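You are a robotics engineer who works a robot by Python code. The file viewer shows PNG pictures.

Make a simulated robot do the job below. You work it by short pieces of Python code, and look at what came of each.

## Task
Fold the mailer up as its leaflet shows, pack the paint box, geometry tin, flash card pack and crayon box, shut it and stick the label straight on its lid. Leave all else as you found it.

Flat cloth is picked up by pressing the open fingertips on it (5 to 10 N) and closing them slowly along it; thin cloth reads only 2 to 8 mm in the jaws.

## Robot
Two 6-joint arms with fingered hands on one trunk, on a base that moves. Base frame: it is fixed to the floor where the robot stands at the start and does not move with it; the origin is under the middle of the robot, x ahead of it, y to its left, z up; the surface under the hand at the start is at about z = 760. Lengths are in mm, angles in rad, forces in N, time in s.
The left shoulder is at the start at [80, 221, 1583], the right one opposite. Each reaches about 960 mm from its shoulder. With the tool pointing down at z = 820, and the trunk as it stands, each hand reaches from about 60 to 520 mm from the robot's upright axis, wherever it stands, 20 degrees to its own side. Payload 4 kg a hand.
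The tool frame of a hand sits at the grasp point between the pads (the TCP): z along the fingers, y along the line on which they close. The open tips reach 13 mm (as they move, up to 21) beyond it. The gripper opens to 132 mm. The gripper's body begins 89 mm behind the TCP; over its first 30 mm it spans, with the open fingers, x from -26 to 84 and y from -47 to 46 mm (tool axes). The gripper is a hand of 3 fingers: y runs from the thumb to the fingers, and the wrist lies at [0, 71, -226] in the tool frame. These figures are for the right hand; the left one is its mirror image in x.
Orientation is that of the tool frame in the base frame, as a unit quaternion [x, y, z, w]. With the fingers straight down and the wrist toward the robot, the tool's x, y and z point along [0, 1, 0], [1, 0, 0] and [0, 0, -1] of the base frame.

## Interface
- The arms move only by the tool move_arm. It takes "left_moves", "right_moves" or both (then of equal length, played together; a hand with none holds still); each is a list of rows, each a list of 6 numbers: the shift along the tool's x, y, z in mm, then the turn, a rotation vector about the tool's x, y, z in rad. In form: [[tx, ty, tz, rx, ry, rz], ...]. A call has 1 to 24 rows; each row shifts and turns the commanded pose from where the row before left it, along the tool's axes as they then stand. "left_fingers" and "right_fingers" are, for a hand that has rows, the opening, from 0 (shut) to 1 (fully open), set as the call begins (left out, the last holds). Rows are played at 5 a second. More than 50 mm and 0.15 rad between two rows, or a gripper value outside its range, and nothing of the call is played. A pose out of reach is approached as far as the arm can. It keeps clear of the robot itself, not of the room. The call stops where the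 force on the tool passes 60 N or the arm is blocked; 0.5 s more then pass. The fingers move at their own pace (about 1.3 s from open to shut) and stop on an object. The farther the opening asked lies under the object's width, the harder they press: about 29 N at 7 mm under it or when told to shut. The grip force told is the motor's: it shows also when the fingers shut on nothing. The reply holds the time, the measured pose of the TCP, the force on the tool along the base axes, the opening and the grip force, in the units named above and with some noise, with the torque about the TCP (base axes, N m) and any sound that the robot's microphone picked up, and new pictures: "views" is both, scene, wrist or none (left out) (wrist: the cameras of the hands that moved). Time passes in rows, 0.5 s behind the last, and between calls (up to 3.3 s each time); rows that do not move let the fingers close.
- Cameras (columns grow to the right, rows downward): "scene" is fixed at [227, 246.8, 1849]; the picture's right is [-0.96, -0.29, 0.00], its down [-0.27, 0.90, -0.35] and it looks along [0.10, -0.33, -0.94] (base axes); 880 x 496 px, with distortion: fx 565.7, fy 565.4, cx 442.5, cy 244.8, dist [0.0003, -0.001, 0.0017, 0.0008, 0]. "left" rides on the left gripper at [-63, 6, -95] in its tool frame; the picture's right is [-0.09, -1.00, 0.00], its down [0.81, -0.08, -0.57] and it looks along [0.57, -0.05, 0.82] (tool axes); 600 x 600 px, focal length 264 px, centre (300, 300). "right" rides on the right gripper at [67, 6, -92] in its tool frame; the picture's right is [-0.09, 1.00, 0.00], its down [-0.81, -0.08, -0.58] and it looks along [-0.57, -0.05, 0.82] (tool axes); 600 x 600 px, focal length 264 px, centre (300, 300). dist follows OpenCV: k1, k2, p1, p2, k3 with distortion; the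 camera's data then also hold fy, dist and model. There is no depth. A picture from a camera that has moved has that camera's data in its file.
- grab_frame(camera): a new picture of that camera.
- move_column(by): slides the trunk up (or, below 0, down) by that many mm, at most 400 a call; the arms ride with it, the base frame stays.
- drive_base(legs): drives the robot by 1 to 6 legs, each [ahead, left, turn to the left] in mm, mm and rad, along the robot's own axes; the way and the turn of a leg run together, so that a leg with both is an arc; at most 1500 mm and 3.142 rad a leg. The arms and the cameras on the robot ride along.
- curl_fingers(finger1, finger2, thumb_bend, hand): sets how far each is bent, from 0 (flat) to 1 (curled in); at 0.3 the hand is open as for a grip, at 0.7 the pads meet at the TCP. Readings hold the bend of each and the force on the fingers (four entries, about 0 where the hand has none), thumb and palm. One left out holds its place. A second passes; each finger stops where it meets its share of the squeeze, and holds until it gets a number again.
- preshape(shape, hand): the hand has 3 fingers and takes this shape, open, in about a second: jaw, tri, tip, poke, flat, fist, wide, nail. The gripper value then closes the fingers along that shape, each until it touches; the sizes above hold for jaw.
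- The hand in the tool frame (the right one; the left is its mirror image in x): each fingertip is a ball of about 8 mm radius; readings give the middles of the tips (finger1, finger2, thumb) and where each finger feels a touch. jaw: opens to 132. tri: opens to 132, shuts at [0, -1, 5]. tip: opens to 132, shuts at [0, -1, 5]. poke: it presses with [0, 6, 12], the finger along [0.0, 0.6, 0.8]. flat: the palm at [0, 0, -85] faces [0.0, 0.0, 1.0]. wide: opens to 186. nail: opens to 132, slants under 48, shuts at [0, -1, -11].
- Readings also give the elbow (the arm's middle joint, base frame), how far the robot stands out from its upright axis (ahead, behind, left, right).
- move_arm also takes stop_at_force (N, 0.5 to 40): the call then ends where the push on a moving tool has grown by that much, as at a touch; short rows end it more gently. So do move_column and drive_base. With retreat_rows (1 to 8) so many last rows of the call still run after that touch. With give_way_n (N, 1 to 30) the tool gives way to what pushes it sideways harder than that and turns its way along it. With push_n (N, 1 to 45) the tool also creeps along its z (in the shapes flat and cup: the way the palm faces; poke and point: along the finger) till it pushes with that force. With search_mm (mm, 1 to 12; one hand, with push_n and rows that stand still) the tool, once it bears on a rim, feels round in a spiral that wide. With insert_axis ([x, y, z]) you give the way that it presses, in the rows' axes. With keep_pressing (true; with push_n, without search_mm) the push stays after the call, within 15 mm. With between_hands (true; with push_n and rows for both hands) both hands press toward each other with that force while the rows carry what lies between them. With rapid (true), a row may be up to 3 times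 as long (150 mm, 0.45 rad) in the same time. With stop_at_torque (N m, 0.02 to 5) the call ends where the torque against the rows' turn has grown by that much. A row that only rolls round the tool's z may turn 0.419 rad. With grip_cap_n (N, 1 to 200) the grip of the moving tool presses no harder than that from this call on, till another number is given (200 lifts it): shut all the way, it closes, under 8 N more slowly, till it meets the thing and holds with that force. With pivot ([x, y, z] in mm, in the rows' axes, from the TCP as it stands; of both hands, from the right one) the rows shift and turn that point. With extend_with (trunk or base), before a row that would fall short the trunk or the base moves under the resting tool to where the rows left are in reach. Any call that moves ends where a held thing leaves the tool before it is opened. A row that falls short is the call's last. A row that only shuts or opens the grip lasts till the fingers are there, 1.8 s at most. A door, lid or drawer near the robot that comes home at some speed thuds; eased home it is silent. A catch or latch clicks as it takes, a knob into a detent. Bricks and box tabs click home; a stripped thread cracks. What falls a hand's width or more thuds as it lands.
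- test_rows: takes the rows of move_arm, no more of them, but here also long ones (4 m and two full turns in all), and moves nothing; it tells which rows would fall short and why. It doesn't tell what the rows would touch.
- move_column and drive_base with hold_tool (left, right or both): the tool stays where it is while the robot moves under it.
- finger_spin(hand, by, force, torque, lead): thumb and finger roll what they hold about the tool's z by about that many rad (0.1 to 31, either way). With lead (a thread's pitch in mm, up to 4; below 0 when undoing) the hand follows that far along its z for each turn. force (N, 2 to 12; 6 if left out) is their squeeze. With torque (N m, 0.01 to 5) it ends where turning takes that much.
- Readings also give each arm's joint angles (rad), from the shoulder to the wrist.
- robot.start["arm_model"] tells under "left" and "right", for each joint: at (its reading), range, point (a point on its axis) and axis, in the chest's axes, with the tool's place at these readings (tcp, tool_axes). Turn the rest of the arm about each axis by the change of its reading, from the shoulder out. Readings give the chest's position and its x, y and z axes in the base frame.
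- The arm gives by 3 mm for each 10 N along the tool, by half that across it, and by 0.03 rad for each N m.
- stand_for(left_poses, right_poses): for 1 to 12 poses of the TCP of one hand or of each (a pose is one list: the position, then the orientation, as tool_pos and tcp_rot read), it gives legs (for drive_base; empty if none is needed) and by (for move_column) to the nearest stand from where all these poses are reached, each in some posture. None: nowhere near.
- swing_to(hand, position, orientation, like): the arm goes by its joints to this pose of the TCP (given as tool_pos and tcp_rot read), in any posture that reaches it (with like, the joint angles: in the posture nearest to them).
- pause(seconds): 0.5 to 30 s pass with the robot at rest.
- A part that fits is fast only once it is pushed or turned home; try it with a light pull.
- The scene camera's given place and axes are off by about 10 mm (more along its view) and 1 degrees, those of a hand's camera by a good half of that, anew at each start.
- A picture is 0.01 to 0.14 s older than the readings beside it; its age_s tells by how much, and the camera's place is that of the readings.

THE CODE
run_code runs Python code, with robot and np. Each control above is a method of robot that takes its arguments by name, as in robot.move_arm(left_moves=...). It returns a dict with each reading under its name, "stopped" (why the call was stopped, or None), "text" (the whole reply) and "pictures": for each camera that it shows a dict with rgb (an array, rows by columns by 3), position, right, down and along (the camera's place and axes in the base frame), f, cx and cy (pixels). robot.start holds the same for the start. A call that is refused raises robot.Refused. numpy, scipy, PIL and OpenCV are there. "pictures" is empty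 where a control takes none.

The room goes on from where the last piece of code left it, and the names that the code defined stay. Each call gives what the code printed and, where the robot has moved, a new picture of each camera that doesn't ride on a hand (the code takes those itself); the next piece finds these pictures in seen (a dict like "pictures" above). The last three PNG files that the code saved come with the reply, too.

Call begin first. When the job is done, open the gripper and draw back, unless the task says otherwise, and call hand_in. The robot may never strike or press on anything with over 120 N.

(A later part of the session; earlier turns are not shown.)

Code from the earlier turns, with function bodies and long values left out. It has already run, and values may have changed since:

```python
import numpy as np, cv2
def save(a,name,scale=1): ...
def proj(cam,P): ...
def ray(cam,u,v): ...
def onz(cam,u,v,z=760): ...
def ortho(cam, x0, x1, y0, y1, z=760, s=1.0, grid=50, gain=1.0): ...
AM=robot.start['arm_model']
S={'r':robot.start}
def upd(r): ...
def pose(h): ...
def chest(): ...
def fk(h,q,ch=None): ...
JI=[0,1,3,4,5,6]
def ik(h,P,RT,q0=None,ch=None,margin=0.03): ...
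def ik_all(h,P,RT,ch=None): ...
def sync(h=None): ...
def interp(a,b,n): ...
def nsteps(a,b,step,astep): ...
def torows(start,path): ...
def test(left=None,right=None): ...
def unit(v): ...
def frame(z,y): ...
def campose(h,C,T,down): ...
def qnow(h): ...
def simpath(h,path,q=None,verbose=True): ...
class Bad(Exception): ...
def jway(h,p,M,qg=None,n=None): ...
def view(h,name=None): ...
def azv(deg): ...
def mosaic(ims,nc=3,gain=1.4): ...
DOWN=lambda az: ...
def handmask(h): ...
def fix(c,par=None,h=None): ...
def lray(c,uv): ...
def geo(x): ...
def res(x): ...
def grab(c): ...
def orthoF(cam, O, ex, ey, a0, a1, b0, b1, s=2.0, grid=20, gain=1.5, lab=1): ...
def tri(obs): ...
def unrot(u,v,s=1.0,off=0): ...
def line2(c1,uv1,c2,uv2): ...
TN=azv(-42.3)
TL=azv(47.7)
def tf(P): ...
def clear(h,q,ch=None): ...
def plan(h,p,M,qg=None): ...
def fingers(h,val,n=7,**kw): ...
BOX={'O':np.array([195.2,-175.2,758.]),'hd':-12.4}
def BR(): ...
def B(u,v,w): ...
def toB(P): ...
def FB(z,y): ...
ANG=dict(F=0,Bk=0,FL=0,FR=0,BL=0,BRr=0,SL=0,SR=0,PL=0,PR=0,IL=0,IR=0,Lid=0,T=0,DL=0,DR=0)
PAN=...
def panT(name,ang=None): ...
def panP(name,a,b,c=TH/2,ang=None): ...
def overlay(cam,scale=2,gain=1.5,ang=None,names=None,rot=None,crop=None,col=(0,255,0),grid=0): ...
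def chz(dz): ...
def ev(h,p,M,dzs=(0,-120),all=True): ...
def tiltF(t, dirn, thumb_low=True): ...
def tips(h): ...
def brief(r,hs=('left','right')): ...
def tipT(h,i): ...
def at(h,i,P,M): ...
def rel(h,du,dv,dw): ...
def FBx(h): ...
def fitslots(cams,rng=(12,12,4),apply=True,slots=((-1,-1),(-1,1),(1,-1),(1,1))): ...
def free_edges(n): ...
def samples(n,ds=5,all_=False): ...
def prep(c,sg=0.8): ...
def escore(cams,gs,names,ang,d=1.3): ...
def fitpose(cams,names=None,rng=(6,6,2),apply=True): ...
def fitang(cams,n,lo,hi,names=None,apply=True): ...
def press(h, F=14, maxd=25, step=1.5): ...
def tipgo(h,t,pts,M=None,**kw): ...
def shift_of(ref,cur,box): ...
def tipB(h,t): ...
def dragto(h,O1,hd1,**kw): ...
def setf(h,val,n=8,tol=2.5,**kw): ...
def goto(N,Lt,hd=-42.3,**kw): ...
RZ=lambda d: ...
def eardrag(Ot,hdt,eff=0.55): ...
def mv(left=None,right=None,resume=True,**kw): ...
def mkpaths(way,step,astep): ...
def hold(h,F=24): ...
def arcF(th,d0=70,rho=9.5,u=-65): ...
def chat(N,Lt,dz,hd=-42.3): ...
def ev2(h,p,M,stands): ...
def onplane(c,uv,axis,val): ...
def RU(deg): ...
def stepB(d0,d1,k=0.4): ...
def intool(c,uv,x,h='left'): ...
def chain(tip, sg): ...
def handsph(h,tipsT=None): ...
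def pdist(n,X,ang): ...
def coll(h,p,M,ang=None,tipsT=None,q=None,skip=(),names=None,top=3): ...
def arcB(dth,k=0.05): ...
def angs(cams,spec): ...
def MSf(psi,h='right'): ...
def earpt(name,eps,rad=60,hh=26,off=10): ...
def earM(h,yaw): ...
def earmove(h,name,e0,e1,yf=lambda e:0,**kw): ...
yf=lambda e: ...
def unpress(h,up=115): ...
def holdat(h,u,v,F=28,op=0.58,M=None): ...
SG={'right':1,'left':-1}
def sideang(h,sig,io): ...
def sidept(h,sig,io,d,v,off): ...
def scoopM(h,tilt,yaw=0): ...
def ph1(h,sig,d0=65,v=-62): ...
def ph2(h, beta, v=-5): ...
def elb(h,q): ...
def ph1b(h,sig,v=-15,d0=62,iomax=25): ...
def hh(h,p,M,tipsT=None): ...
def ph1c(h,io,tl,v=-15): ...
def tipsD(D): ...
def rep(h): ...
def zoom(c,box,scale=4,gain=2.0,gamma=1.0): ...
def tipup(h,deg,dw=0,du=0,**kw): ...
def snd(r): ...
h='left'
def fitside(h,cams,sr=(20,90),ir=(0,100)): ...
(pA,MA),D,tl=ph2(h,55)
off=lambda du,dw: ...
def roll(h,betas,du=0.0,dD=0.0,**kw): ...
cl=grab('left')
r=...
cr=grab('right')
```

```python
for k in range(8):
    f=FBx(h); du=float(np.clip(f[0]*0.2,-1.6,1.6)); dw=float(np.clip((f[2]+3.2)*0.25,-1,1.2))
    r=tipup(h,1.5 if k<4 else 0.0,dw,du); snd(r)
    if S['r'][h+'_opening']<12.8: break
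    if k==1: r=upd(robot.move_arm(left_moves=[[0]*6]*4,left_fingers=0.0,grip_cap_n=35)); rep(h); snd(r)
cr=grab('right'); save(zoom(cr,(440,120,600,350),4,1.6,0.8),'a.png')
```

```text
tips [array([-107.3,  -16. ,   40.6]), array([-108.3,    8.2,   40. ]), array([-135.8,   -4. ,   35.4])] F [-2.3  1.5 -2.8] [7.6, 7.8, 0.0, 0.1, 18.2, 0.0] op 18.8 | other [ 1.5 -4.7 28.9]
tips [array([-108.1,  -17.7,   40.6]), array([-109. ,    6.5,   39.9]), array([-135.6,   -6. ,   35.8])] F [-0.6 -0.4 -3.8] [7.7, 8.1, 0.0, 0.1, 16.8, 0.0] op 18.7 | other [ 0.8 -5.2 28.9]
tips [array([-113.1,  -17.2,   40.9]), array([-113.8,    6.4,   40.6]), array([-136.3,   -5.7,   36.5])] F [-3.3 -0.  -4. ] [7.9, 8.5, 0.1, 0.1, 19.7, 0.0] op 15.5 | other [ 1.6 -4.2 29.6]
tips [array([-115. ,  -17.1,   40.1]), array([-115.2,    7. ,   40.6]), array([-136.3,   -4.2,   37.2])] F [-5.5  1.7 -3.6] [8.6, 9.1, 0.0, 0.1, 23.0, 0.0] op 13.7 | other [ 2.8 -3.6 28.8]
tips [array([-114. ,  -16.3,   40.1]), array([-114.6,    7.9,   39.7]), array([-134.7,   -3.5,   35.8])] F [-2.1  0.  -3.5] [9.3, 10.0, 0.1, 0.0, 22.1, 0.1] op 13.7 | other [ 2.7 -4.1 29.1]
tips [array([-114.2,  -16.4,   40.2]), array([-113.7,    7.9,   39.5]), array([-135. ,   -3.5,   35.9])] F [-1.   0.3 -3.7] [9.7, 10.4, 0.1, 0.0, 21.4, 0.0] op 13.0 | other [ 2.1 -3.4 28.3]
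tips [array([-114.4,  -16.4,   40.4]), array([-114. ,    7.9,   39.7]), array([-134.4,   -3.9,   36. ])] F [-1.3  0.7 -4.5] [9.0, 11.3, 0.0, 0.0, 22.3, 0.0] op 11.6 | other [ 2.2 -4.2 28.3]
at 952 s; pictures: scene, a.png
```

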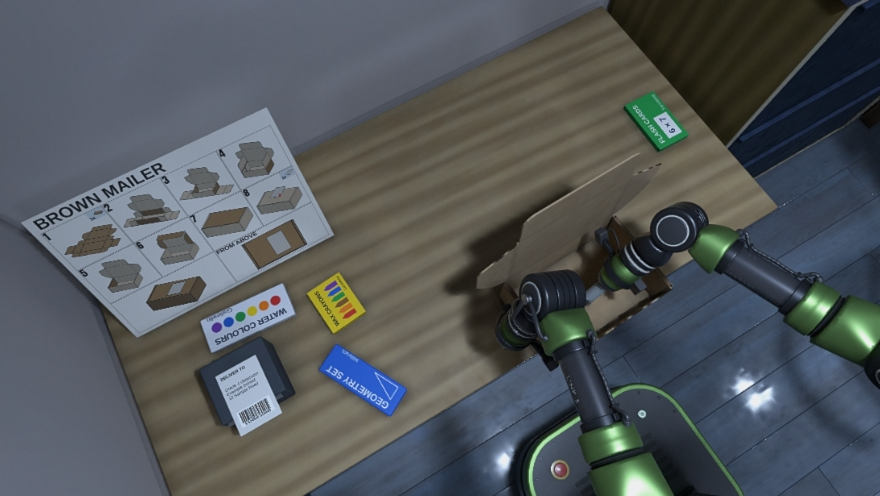

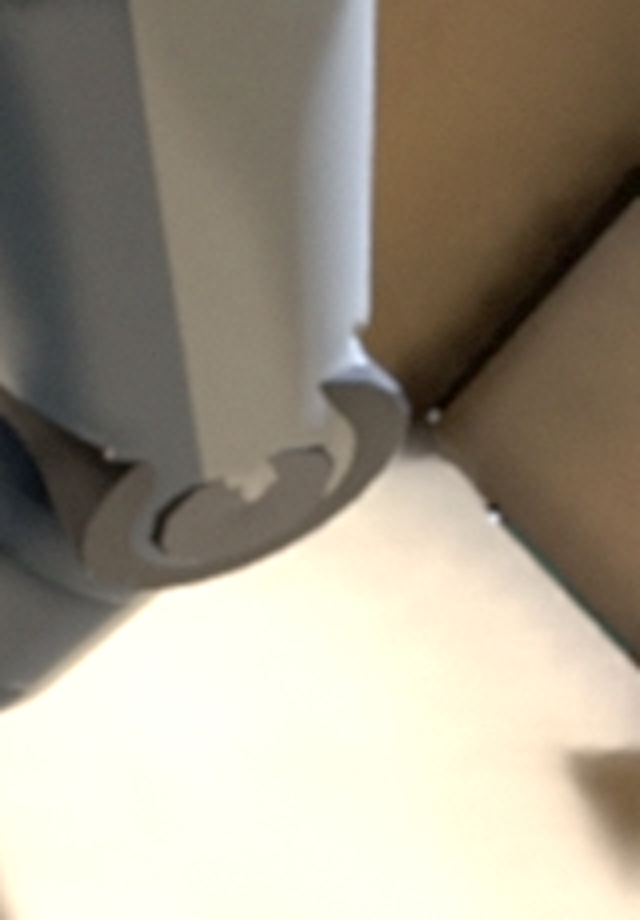

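```python
for k in range(11):
    f=FBx(h); du=float(np.clip(f[0]*0.15,-1.0,1.0)); dw=float(np.clip((f[2]-3)*0.15,-0.7,0.7))
    r=tipup(h,-1.6,dw,du); snd(r)
    if 'click' in r['text'] or FBx(h)[2]>9: break
cr=grab('right'); save(zoom(cr,(440,120,600,350),4,1.6,0.8),'a.png')
```

```text
tips [array([-114.4,  -16.6,   39.6]), array([-114. ,    7.7,   38.9]), array([-134.4,   -4.1,   35.7])] F [-3.1  0.3 -3.2] [8.8, 10.7, 0.0, 0.1, 22.0, 0.0] op 11.4 | other [ 1.6 -5.1 28.6]
tips [array([-114.8,  -16.7,   40. ]), array([-114.5,    7.6,   39.2]), array([-135. ,   -4.3,   36.6])] F [-0.9 -0.9 -2. ] [9.0, 11.5, 0.0, 0.0, 21.2, 0.0] op 10.9 | other [ 1.5 -4.3 27. ]
tips [array([-114.7,  -17.2,   39.2]), array([-114.4,    7.1,   38.5]), array([-135. ,   -4.8,   36.3])] F [-2.5  1.6 -1.5] [8.8, 10.6, 0.0, 0.1, 21.3, 0.1] op 10.8 | other [ 2.3 -3.  28.1]
tips [array([-114.5,  -17.5,   38.1]), array([-114.3,    6.8,   37.4]), array([-134.9,   -5.1,   35.8])] F [ 1.7  1.4 -3.1] [10.7, 11.8, 0.1, 0.0, 21.3, 0.0] op 11.1 | other [ 0.7 -4.1 28.1]
tips [array([-114.6,  -17.8,   37.4]), array([-114.4,    6.5,   36.7]), array([-135. ,   -5.3,   35.8])] F [ 1.6  0.3 -1.3] [10.9, 11.8, 0.0, 0.1, 21.0, 0.0] op 11.0 | other [ 1.7 -4.1 28.2]
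tips [array([-114.1,  -17.6,   36.3]), array([-115.3,    7.3,   36.7]), array([-134.5,   -5.2,   35.2])] F [ 0.6  1.2 -2. ] [10.8, 11.5, 0.0, 0.0, 21.6, 0.1] op 11.0 | other [ 0.9 -3.3 26.4]
tips [array([-113.8,  -17.7,   35.6]), array([-114.9,    6.2,   37.1]), array([-134.3,   -5.3,   35.1])] F [-1.4  1.7  0.3] [10.9, 11.5, 0.0, 0.0, 23.9, 0.0] op 11.2 | other [-0.1 -4.1 26.4]
tips [array([-113.9,  -17.6,   35.2]), array([-115. ,    6.3,   36.7]), array([-134.4,   -5.2,   35.1])] F [1.  0.6 0.4] [11.9, 12.6, 0.0, 0.0, 23.1, 0.0] op 11.2 | other [-1.  -4.6 27.7]
tips [array([-115.1,  -17. ,   34.8]), array([-115. ,    6.2,   36.3]), array([-134.5,   -5.3,   35.4])] F [ 1.   0.7 -0.1] [12.3, 12.9, 0.0, 0.0, 23.9, 0.0] op 11.1 | other [-0.2 -4.  27.8]
tips [array([-116.1,  -17.3,   33.8]), array([-116. ,    5.9,   35.4]), array([-135.5,   -5.6,   34.9])] F [2.6 1.6 1.6] [13.1, 13.3, 0.0, 0.0, 24.5, 0.0] op 11.3 | other [ 0.5 -5.2 27.7]
tips [array([-116. ,  -17.2,   33.5]), array([-115.8,    6. ,   35. ]), array([-135.3,   -5.6,   35.1])] F [1.4 1.9 1.5] [13.1, 13.2, 0.1, 0.0, 25.3, 0.0] op 11.3 | other [-0.9 -3.8 26.5]
at 965 s; pictures: scene, a.png
```

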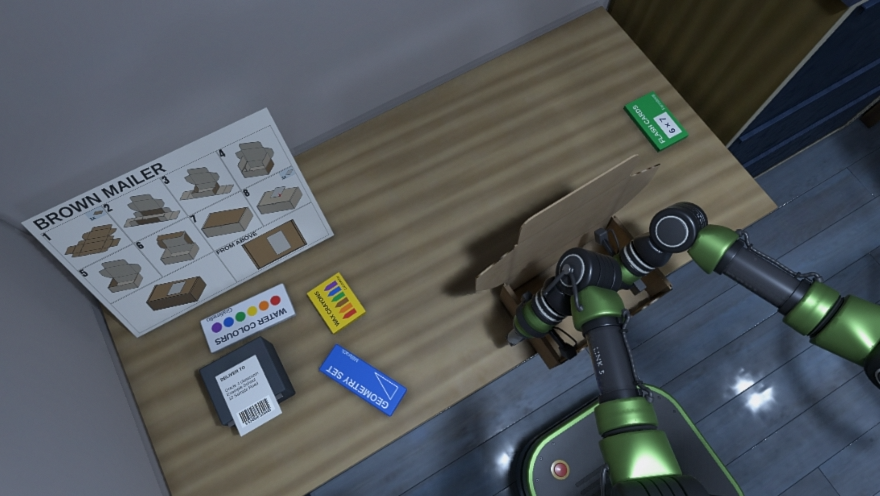

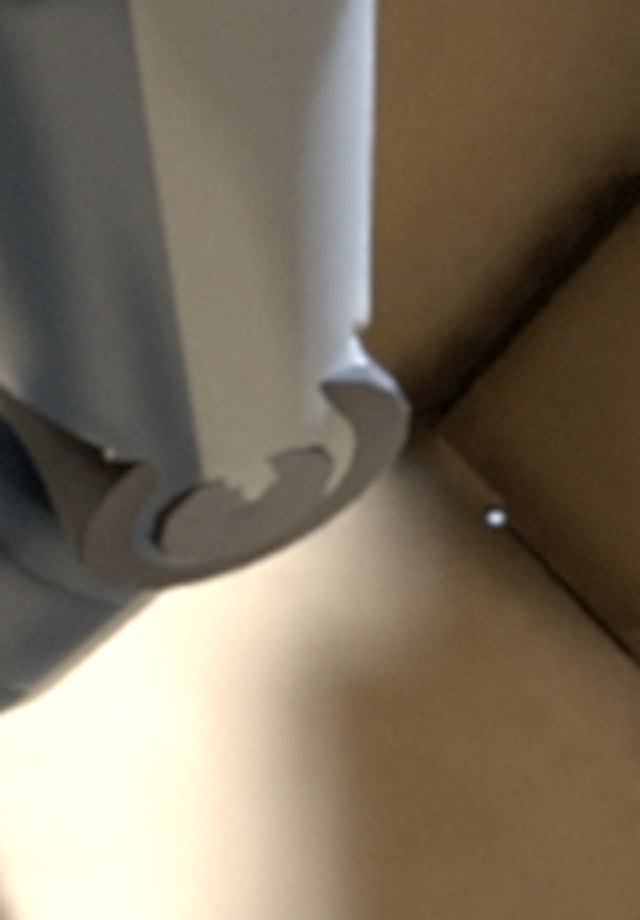

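```python
for k in range(3):
    r=tipup(h,-0.5,-0.7,0); snd(r)
    if 'click' in r['text'] or FBx(h)[2]>7: break
r=upd(robot.move_arm(left_moves=[[0]*6]*4,left_fingers=0.0,grip_cap_n=12)); rep(h); snd(r)
r=upd(robot.move_arm(left_moves=[[0]*6]*4,left_fingers=0.0,grip_cap_n=6)); rep(h); snd(r)
cr=grab('right'); save(zoom(cr,(440,120,600,350),4,1.8,0.8),'a.png')
```

```text
tips [array([-115.9,  -17.5,   34.2]), array([-115.7,    5.9,   34.8]), array([-135.2,   -5.6,   35.1])] F [-0.2  1.   5. ] [13.2, 13.4, 0.0, 0.0, 26.5, 0.0] op 11.4 | other [ 0.7 -4.1 28. ]
tips [array([-115.9,  -17.5,   34. ]), array([-115.7,    5.9,   34.6]), array([-135.2,   -5.6,   35.1])] F [-1.2  0.8  4.6] [12.9, 13.2, 0.0, 0.0, 26.5, 0.0] op 11.5 | other [-0.3 -4.9 27.6]
  >>> ['heard: click, click']
tips [array([-115.9,  -17.4,   33.8]), array([-115.7,    6. ,   34.3]), array([-135.1,   -5.5,   34.9])] F [-0.8  1.2  7.8] [13.1, 13.5, 0.1, 0.0, 27.2, 0.1] op 11.8 | other [ 0.3 -4.2 27.9]
SOUND ['heard: click, click']
tips [array([-115.6,  -17.9,   32.5]), array([-115.4,    6.5,   32.3]), array([-135.4,   -5.6,   34.9])] F [-0.4  1.8  7.1] [4.8, 5.5, 0.0, 0.0, 11.1, 0.0] op 11.5 | other [-0.4 -4.1 27.2]
tips [array([-113.8,  -18.5,   30.5]), array([-114.2,    5.5,   31.9]), array([-136.9,   -6.6,   34.8])] F [-1.8  1.9  4.3] [1.8, 1.7, 0.0, 0.1, 5.1, 0.1] op 11.9 | other [ 0.3 -4.1 26. ]
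at 970 s; pictures: scene, a.png
```

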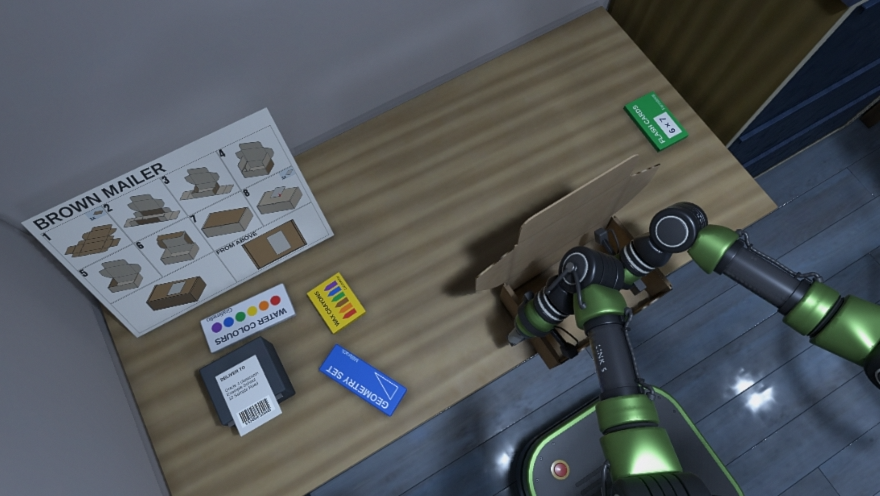

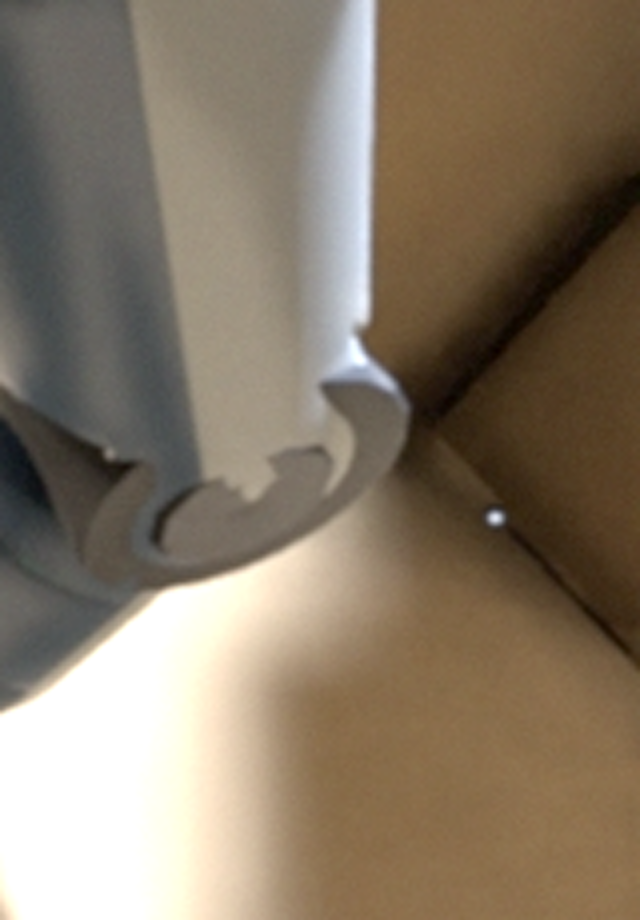

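```python
r=upd(robot.move_arm(left_moves=[[0]*6]*4,left_fingers=0.0,grip_cap_n=2.5)); rep(h); snd(r)
r=fingers(h,0.16,5,grip_cap_n=25); snd(r); rep(h)
r=fingers(h,0.4,6); snd(r); rep(h)
sync(h); c=toB(pose(h)[0])
r=mv(left=[(B(c[0],c[1],125),FB([0,0,-1],[1,0,0]))],step=15,quiet=True,still=1); snd(r)
cr=grab('right'); save(zoom(cr,(440,120,600,350),4,1.8,0.8),'a.png')
ANG.update(SL=90,PL=90,IL=90,FL=90,BL=90)
cl=grab('left'); save(overlay(cl,1.6,1.6),'b.png')
```

```text
tips [array([-113. ,  -17.6,   27.2]), array([-113.6,    7.4,   27.2]), array([-137.6,   -4.4,   29. ])] F [-2.4 -1.4  1.7] [0.4, 0.4, 0.0, 0.0, 2.5, 0.1] op 8.5 | other [ 1.1 -5.3 26.4]
SOUND ['heard: click, click']
tips [array([-108. ,  -18. ,   26.5]), array([-108.3,    6.2,   26.9]), array([-146.7,   -6.3,   28.6])] F [ 0.1 -0.7  0.7] [0.0, 0.0, 0.2, 0.1, 0.1, 0.0] op 21.5 | other [ 0.8 -4.1 26.6]
tips [array([-93.3, -18.5,  25.8]), array([-92.9,   5.9,  25.8]), array([-161.5,   -6.3,   29.6])] F [ 0.2  0.3 -0.2] [0.0, 0.0, 0.1, 0.0, 0.1, 0.0] op 52.5 | other [-1.  -4.6 26.6]
at 978 s; pictures: scene, a.png, b.png
```

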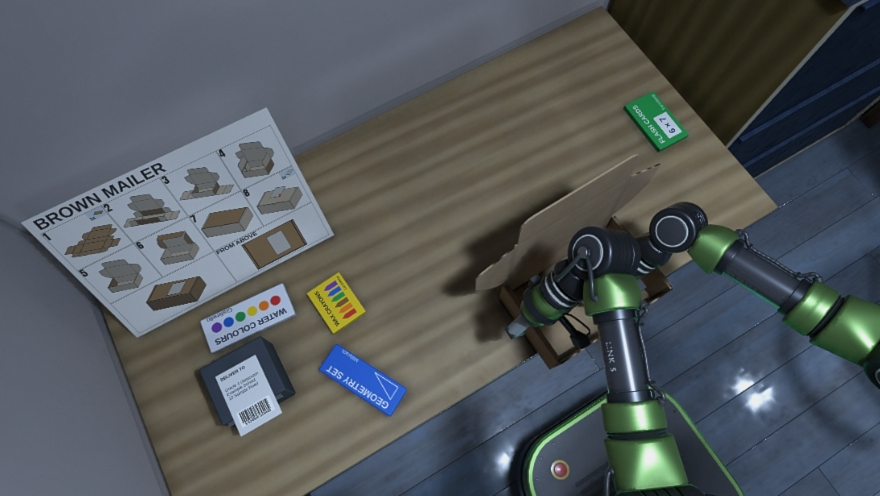

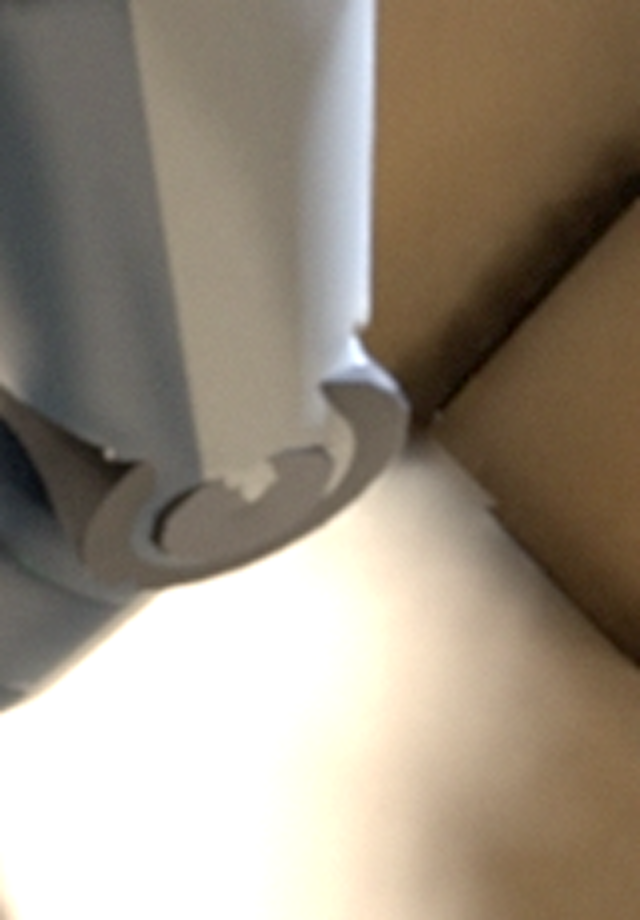

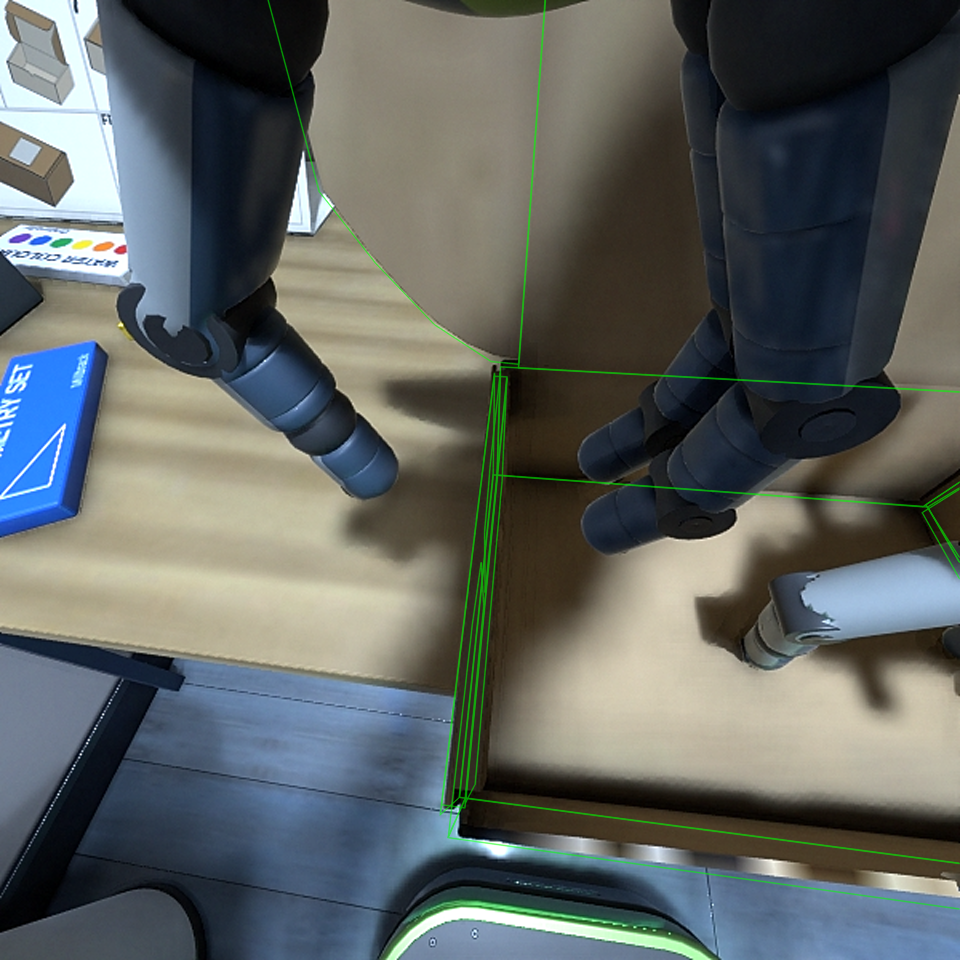

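```python
h='left'; M=FB([0,0,-1],[1,0,0]); tf_=np.mean(np.array(S['r']['left_fingertips'][:2],float),axis=0); print(tf_)
tipgo(h,tf_,[(-123.0,-5,110),(-123.0,-5,99)],M,step=10)
for k in range(10):
    r=mv(left=[rel(h,0,0,-1.5)],step=2,quiet=True,still=2,rs=False); snd(r); rep(h)
    if FBx(h)[2]>9: break
cr=grab('right'); a1=zoom(cr,(440,120,600,350),4,1.8,0.8)
for k in range(4):
    r=mv(left=[rel(h,0,0,2)],step=2,quiet=True,still=2,rs=False); snd(r); rep(h)
cr=grab('right'); save(np.hstack([a1,zoom(cr,(440,120,600,350),4,1.8,0.8)]),'a.png')
```

```text
[-0.1  33.3   5.45]
l tip [-122.8   -4.7   98.9] F [ 0.   0.1 -0.2] [0.0, 0.0, 0.0, 0.0, 0.0, 0.0] | other F [ 0.2 -4.8 27.4]
tips [array([-122.1,  -14.7,   97. ]), array([-121.7,    9.7,   97.1]), array([-190.4,   -2.3,   98.9])] F [0.3 1.3 0.2] [0.1, 0.0, 0.0, 0.0, 0.1, 0.0] op 52.6 | other [ 0.6 -4.4 27.8]
tips [array([-121.5,  -15.8,   95.2]), array([-121.1,    8.6,   95.3]), array([-189.8,   -3.4,   97.1])] F [1.8 0.4 0.2] [0.5, 0.1, 0.0, 0.0, 0.0, 0.1] op 52.6 | other [-0.3 -4.6 26.9]
tips [array([-123.1,  -17.1,   95.7]), array([-122.7,    7.3,   95.8]), array([-191.4,   -4.9,   97.2])] F [-1.1 -1.4  3.1] [1.7, 1.7, 0.0, 0.0, 0.0, 0.0] op 52.6 | other [-0.5 -3.7 26.4]
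tips [array([-123. ,  -17.1,   95.3]), array([-122.7,    7.3,   95.4]), array([-191.4,   -4.9,   96.8])] F [-0.7 -0.2  5.7] [2.3, 3.6, 0.0, 0.1, 0.1, 0.0] op 52.9 | other [ 0.6 -2.8 26. ]
tips [array([-122.8,  -17.1,   95.5]), array([-122.4,    7.3,   95.7]), array([-191.1,   -4.8,   96.8])] F [ 0.4 -1.3  9.4] [5.0, 4.2, 0.1, 0.0, 0.0, 0.0] op 52.4 | other [ 0.5 -2.5 26.8]
tips [array([-121. ,  -17.3,   94.9]), array([-122.1,    6.4,   96.5]), array([-191.7,   -4.7,   97.1])] F [-0.7 -0.9  6.6] [3.9, 2.8, 0.0, 0.0, 0.0, 0.0] op 53.1 | other [ 0.4 -2.3 26.8]
tips [array([-122. ,  -16.9,   96.2]), array([-121.9,    6.3,   96.2]), array([-191.5,   -4.9,   97.2])] F [0.4 0.3 2.8] [2.6, 0.1, 0.0, 0.1, 0.0, 0.0] op 53.1 | other [-0.5 -3.8 26.4]
tips [array([-122.2,  -17.1,   96.5]), array([-121.9,    6.4,   97. ]), array([-191.5,   -4.8,   98.4])] F [-0.3  0.3 -1. ] [0.0, 0.0, 0.0, 0.1, 0.0, 0.1] op 52.3 | other [ 0.2 -4.1 27.9]
tips [array([-122.8,  -16. ,   98.4]), array([-122.4,    7.5,   98.9]), array([-192. ,   -3.7,  100.3])] F [-0.8 -0.5  0.4] [0.0, 0.0, 0.0, 0.0, 0.1, 0.1] op 52.3 | other [-0.  -4.5 27.1]
at 987 s; pictures: scene, a.png
```

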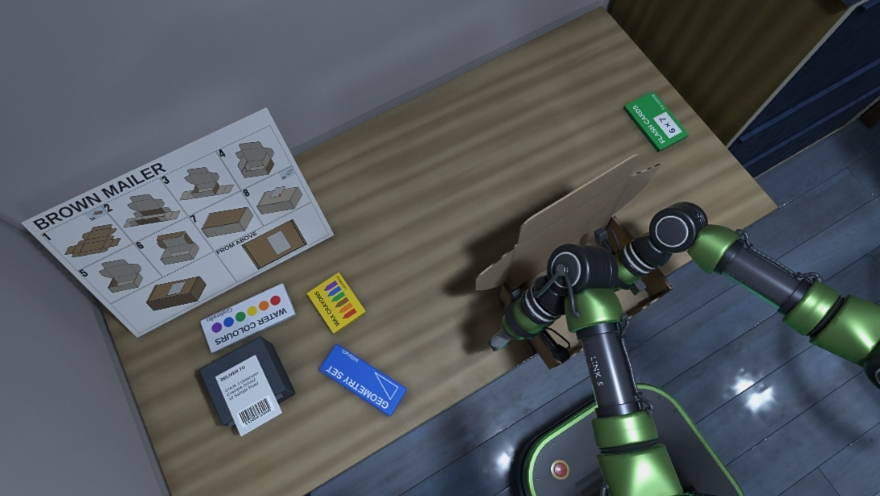

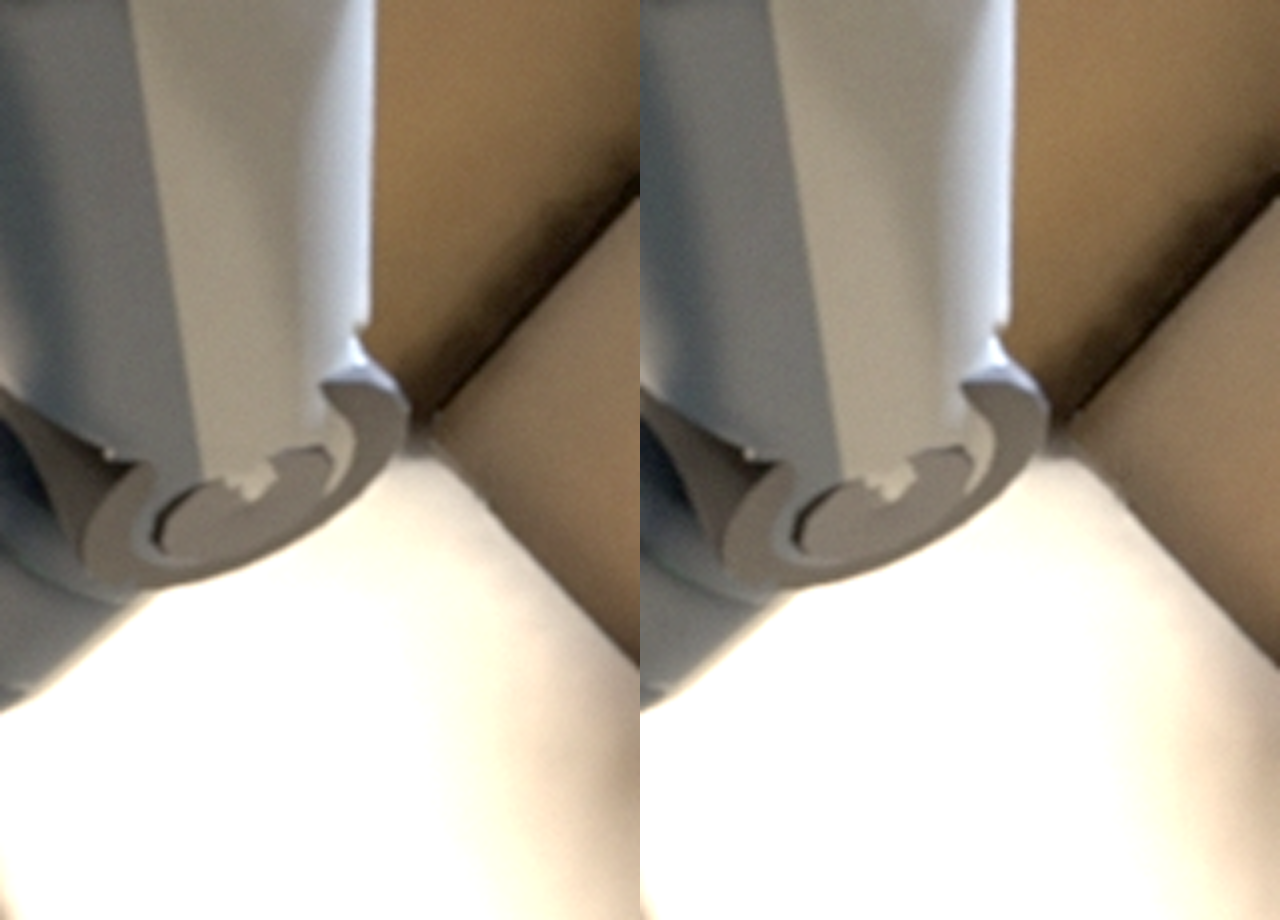

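```python
mv(left=[rel('left',0,0,30),B(-250,-20,130)],step=25,quiet=True)
am=robot.start['arm_model']
for hh_ in ('left','right'):
    print(hh_,[ (np.round(j['range'],2).tolist()) for j in am[hh_]['joints']] if 'joints' in am[hh_] else am[hh_].keys())
for n in ('Lid','T','DR','F','Bk','FR'): print(n,PAN[n])
```

```text
left dict_keys(['at', 'range', 'point', 'axis', 'slides', 'tcp', 'tool_axes'])
right dict_keys(['at', 'range', 'point', 'axis', 'slides', 'tcp', 'tool_axes'])
Lid ('Bk', (0, 166), (0, 1), [(-117, 166), (117, 166), (117, 324), (-117, 324)])
T ('Lid', (0, 324), (0, 1), [(-112, 324), (112, 324), (112, 382), (106, 396), (92, 402), (-92, 402), (-106, 396), (-112, 382)])
DR ('Lid', (117, 0), (1, 0), [(117, 168), (130, 169), (155, 187), (176, 213), (191, 237), (191, 292), (117, 319)])
F ('base', (0, -82), (0, -1), [(-125.5, -82), (125.5, -82), (125.5, -164), (-125.5, -164)])
Bk ('base', (0, 82), (0, 1), [(-125.5, 82), (125.5, 82), (125.5, 166), (-125.5, 166)])
FR ('F', (125.5, 0), (1, 0), [(125.5, -84), (204, -84), (204, -146), (178, -159), (125.5, -163)])
at 988 s; pictures: scene
```

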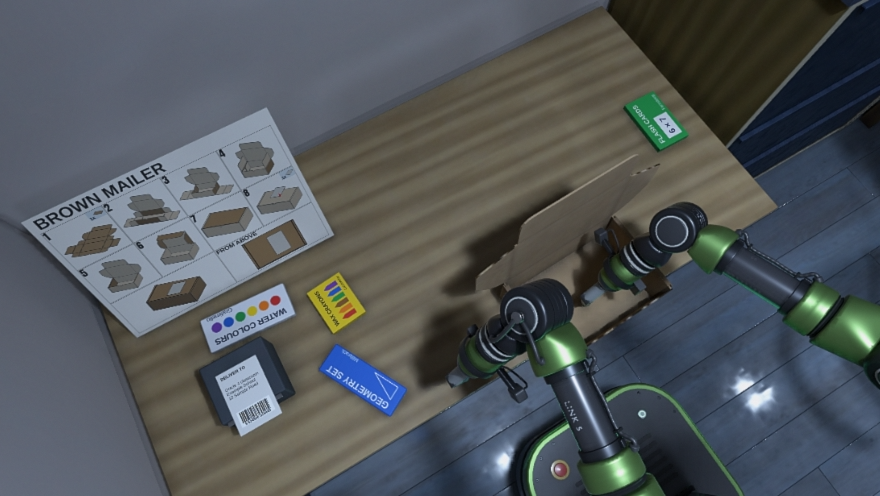

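```python
for hh_ in ('left','right'): print(hh_,np.round(AM[hh_]['range'],2).tolist())
for h_ in ('left','right'):
  for v_ in (0,90):
    for w_ in (15,130):
        ev(h_,B(0,v_,w_),FB([0,0,-1],[0,-1,0]),dzs=(0,))
print(tf(BOX['O']),S['r']['chest position'])
```

```text
left [[-1.87, 1.87], [-1.15, 2.16], [0.0, 0.0], [0.03, 2.57], [-2.86, 2.86], [-2.01, 2.01], [-3.0, 3.0]]
right [[-1.87, 1.87], [-1.15, 2.16], [0.0, 0.0], [0.03, 2.57], [-2.86, 2.86], [-2.01, 2.01], [-3.0, 3.0]]
left [ 0.  0. 15.] 0 [([-0.65, 0.02, 1.33, -0.55, -0.85, -2.22], 71), ([-0.65, 0.02, 1.33, 2.59, 0.85, 0.92], 71)]
left [  0.   0. 130.] 0 [([-0.65, -0.03, 1.73, -0.44, -1.15, -2.41], 186), ([-0.65, -0.03, 1.73, 2.7, 1.15, 0.73], 186)]
left [-0. 90. 15.] 0 [([-0.53, 0.24, 1.05, -0.51, -0.74, -2.32], 71), ([-0.53, 0.24, 1.05, 2.63, 0.74, 0.82], 71)]
left [ -0.  90. 130.] 0 [([-0.53, 0.17, 1.49, -0.38, -1.07, -2.52], 186), ([-0.53, 0.17, 1.49, 2.76, 1.07, 0.62], 186)]
right [ 0.  0. 15.] 0 [([-0.64, 0.01, 1.35, -0.53, -0.83, -2.26], 71), ([-0.64, 0.01, 1.35, 2.61, 0.83, 0.88], 71)]
right [  0.   0. 130.] 0 [([-0.63, -0.04, 1.74, -0.42, -1.14, -2.45], 186), ([-0.63, -0.04, 1.74, 2.72, 1.14, 0.69], 186)]
right [-0. 90. 15.] 0 [([-0.52, 0.23, 1.06, -0.49, -0.73, -2.36], 71), ([-0.52, 0.23, 1.06, 2.65, 0.73, 0.78], 71)]
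right [ -0.  90. 130.] 0 [([-0.52, 0.16, 1.5, -0.36, -1.06, -2.56], 186), ([-0.52, 0.16, 1.5, 2.78, 1.06, 0.59], 186)]
[107. -33.] [-268.5, 205.8, 1483.9]
at 988 s; pictures: none, as the robot has not moved
```

```python
h='right'
mv(right=[rel(h,0,0,14)],step=5,quiet=True,rs=False); sync(h)
r=setf(h,0.4)
mv(right=[B(45,-16,120)],step=20,quiet=True)
M=earM(h,0); tf_=np.mean(np.array(S['r']['right_fingertips'][:2],float),axis=0)
tipgo(h,tf_,[(123.5,-12,115),(123.5,-12,99)],M,step=15)
for k in range(10):
    r=mv(right=[rel(h,0,0,-1.5)],step=2,quiet=True,still=2,rs=False); snd(r)
    if FBx(h)[2]>9: break
rep(h)
r=mv(right=[rel(h,0,0,10)],step=3,quiet=True,still=1,rs=False); snd(r); sync(h)
mv(right=[rel(h,0,0,25),B(260,-50,140)],step=25,quiet=True)
cs=grab('scene'); fitpose([cs],names=['base','SL','SR','F','T','DL','DR'])
fitang([cs],'F',80,95,names=['F']); fitang([cs],'Lid',-8,8,names=['Lid','T','DL','DR'])
save(overlay(cs,4,1.5,crop=(440,120,720,400)),'a.png'); save(zoom(cs,(480,200,690,380),5,1.8,0.9),'b.png')
```

```text
fingers right 53.0 0.0 [0.1, 0.0, 0.0, 0.0, 0.0, 0.1]
r tip [125.9  -9.4  97.7] F [ 0.1 -0.1  0.5] [0.0, 0.0, 0.0, 0.0, 0.0, 0.1] | other F [0.3 0.1 0.5]
tips [array([125. ,   2.8,  96.6]), array([125.5, -21.9,  96.6]), array([ 55.4, -10.9,  96.7])] F [ 1.7 -0.4 10.3] [4.4, 6.3, 0.1, 0.0, 0.1, 0.0] op 53.1 | other [0.9 0.2 0.3]
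pose fit [-1.07  0.99  0.54] [ 58.4 -95.7 759. ] -41.27
F 85.0 score 45.7 median 39.4
Lid -1.5 score 114.4 median 53.7
at 1002 s; pictures: scene, a.png, b.png
```

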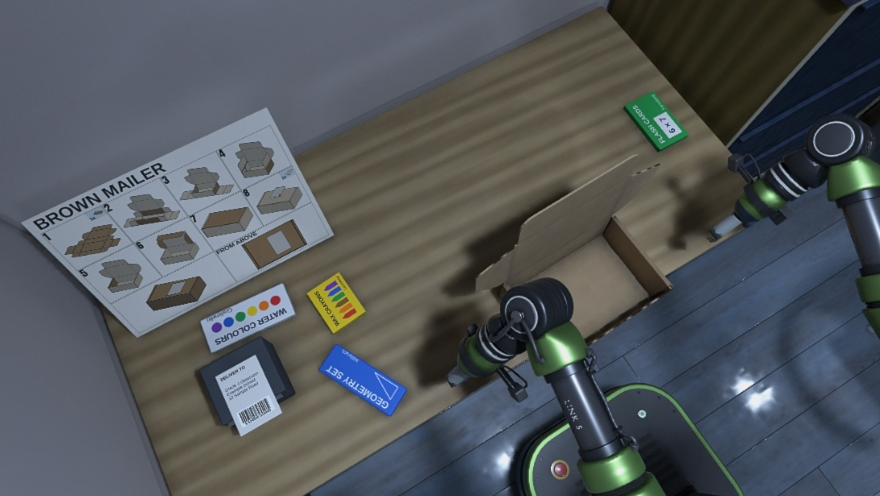

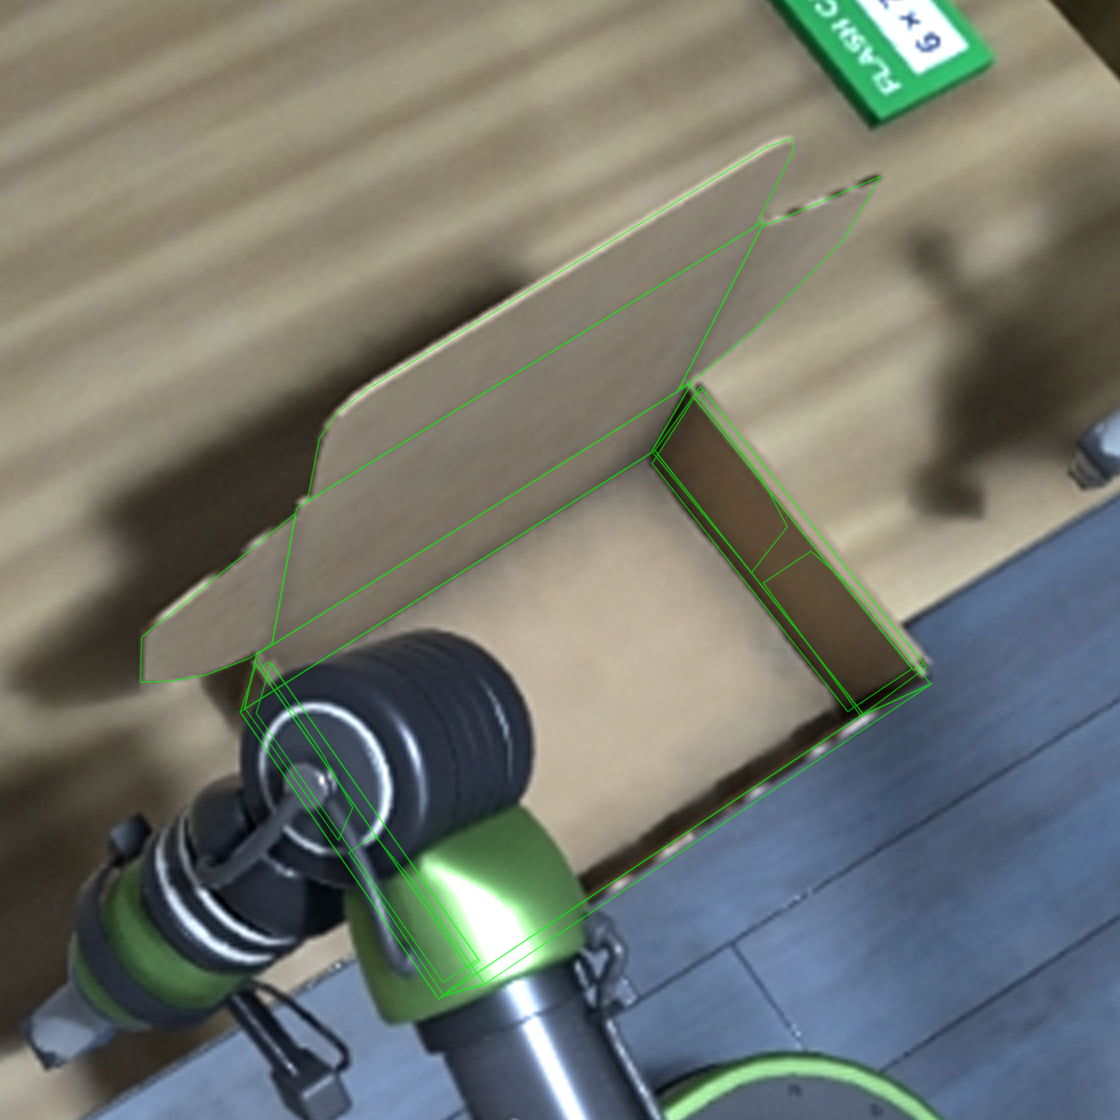

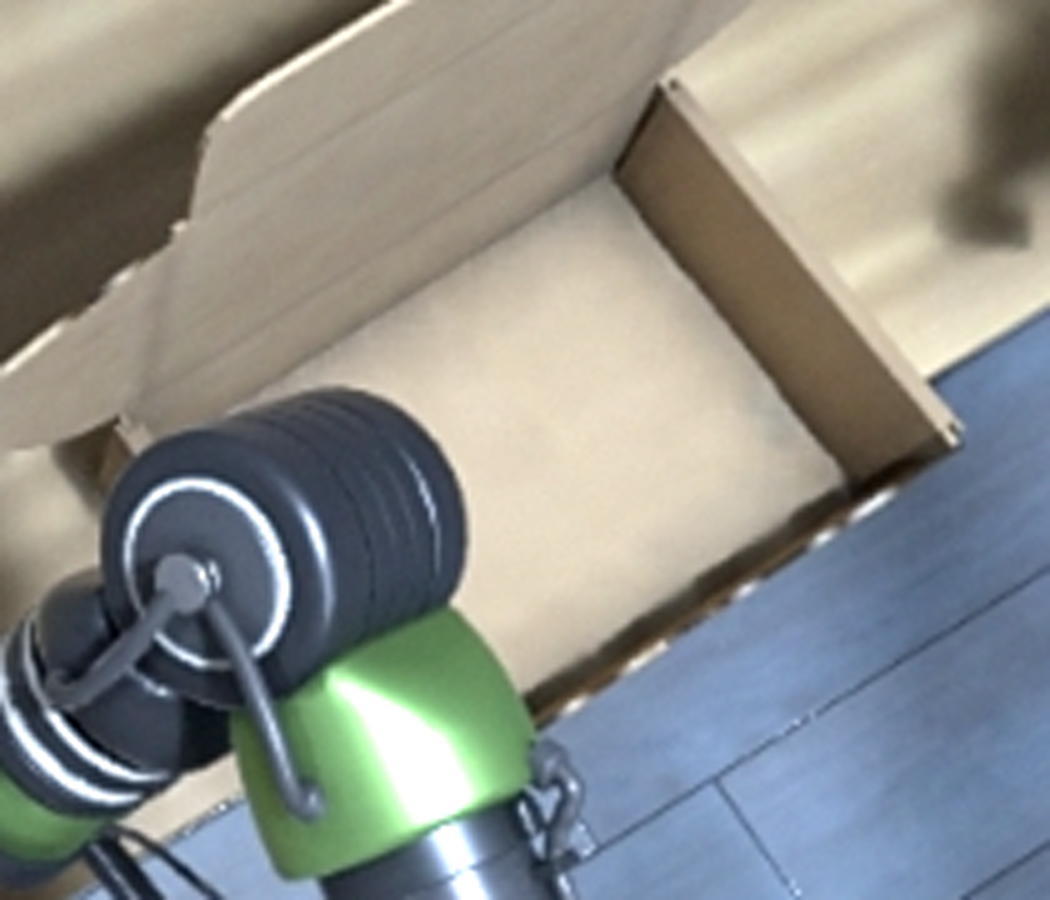

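```python
ANG['F']=88
h='left'; Mv=FB([0,0,-1],[0,-1,0])
for P in (B(-200,-40,135),B(-20,-83,130),B(-20,-83,55),B(-50,-5,55)):
    q,e,a=ik(h,P,Mv,[-0.5,0,0,1.5,-0.5,-1,-2.4]); print(toB(P),round(e,1),q[JI].round(2),elb(h,q),coll(h,P,Mv,q=q,tipsT=tipsD(50)))
r=test(left=[(B(-200,-40,135),Mv),B(-20,-83,130),B(-20,-83,55),B(-50,-5,55)])
```

```text
[-200.  -40.  135.] 1.6 [-0.11 -0.35  2.04 -0.12 -1.   -2.97] [-15. 231.] [(62, 'DL', 'th_4'), (67, 'PL', 'f1_9'), (67, 'SL', 'f1_9')]
[-20. -83. 130.] 0.0 [-0.77 -0.23  1.93 -0.51 -1.21 -2.29] [ 41. 256.] [(39, 'F', 'f1_9'), (94, 'IL', 'f2_9'), (94, 'PL', 'f2_9')]
[-20. -83.  55.] 0.0 [-0.77 -0.22  1.7  -0.56 -1.03 -2.17] [ 46. 251.] [(14, 'F', 'f1_9'), (41, 'base', 'th_9'), (43, 'table', 'th_9')]
[-50.  -5.  55.] 0.0 [-0.54 -0.11  1.59 -0.44 -0.92 -2.41] [ 76. 221.] [(17, 'F', 'f2_4'), (23, 'Lid', 'th_4'), (25, 'Bk', 'th_4')]
every row is in reach
left fingertips at the last pose, as now bent (base frame): [[69.0, -24.0, 807.0], [52.0, -41.0, 808.0], [113.0, -79.0, 809.0]]
at 1002 s; pictures: scene
```

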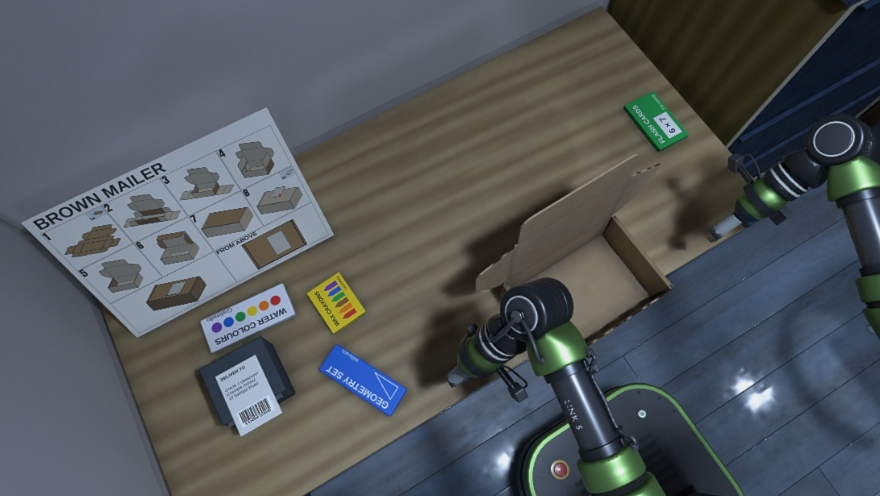

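```python
mv(left=[(B(-150,-50,135),FB([0,0,-1],[0.5,-0.866,0])),(B(0,-83.5,130),Mv)],lf=0.25,step=25,quiet=True)
mv(left=[B(0,-83.5,52)],step=15,quiet=True,still=2); rep(h)
setf(h,0.0,grip_cap_n=20); rep(h)
O1=185*TN+0*TL
dragto(h,O1,-42.5,quiet=True); rep(h)
setf(h,0.2)
mv(left=[rel(h,0,0,80)],step=20,quiet=True,still=1)
cs=grab('scene'); cl=grab('left'); fitpose([cs,cl],names=['base','SL','SR','F','T','DL','DR'],rng=(6,6,3))
save(overlay(cs,4,1.5,crop=(420,80,700,360)),'a.png'); save(overlay(cl,1.6,1.6),'b.png')
```

```text
tips [array([ -13.6, -108.2,   48.8]), array([  11. , -108.1,   48.8]), array([ -1.3, -59. ,  49.8])] F [-0.9  0.6 -1. ] [0.1, 0.1, 0.0, 0.0, 0.1, 0.0] op 32.1 | other [-0.1 -0.5 -0.5]
fingers left 0.3 19.8 [9.8, 8.7, 0.1, 0.1, 18.5, 0.0]
tips [array([-13.7, -91.9,  47.8]), array([ 10.2, -92.4,  48.1]), array([ -1.3, -77. ,  50.5])] F [-0.6 -0.1  0.1] [9.8, 8.7, 0.1, 0.1, 18.5, 0.0] op 0.3 | other [-0.5 -0.3 -0.1]
tips [array([-12.3, -90.5,  47. ]), array([ 11.6, -91.1,  47.3]), array([  0.1, -75.7,  49.7])] F [ 0.3  0.3 -0.1] [9.0, 9.1, 0.0, 0.0, 17.7, 0.1] op 0.2 | other [ 0.6 -0.1 -0.3]
fingers left 28.2 0.1 [0.1, 0.1, 0.1, 0.0, 0.0, 0.1]
pose fit [ 2.96 -1.07 -1.72] [ 134. -126.  759.] -44.22
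at 1019 s; pictures: scene, a.png, b.png
```

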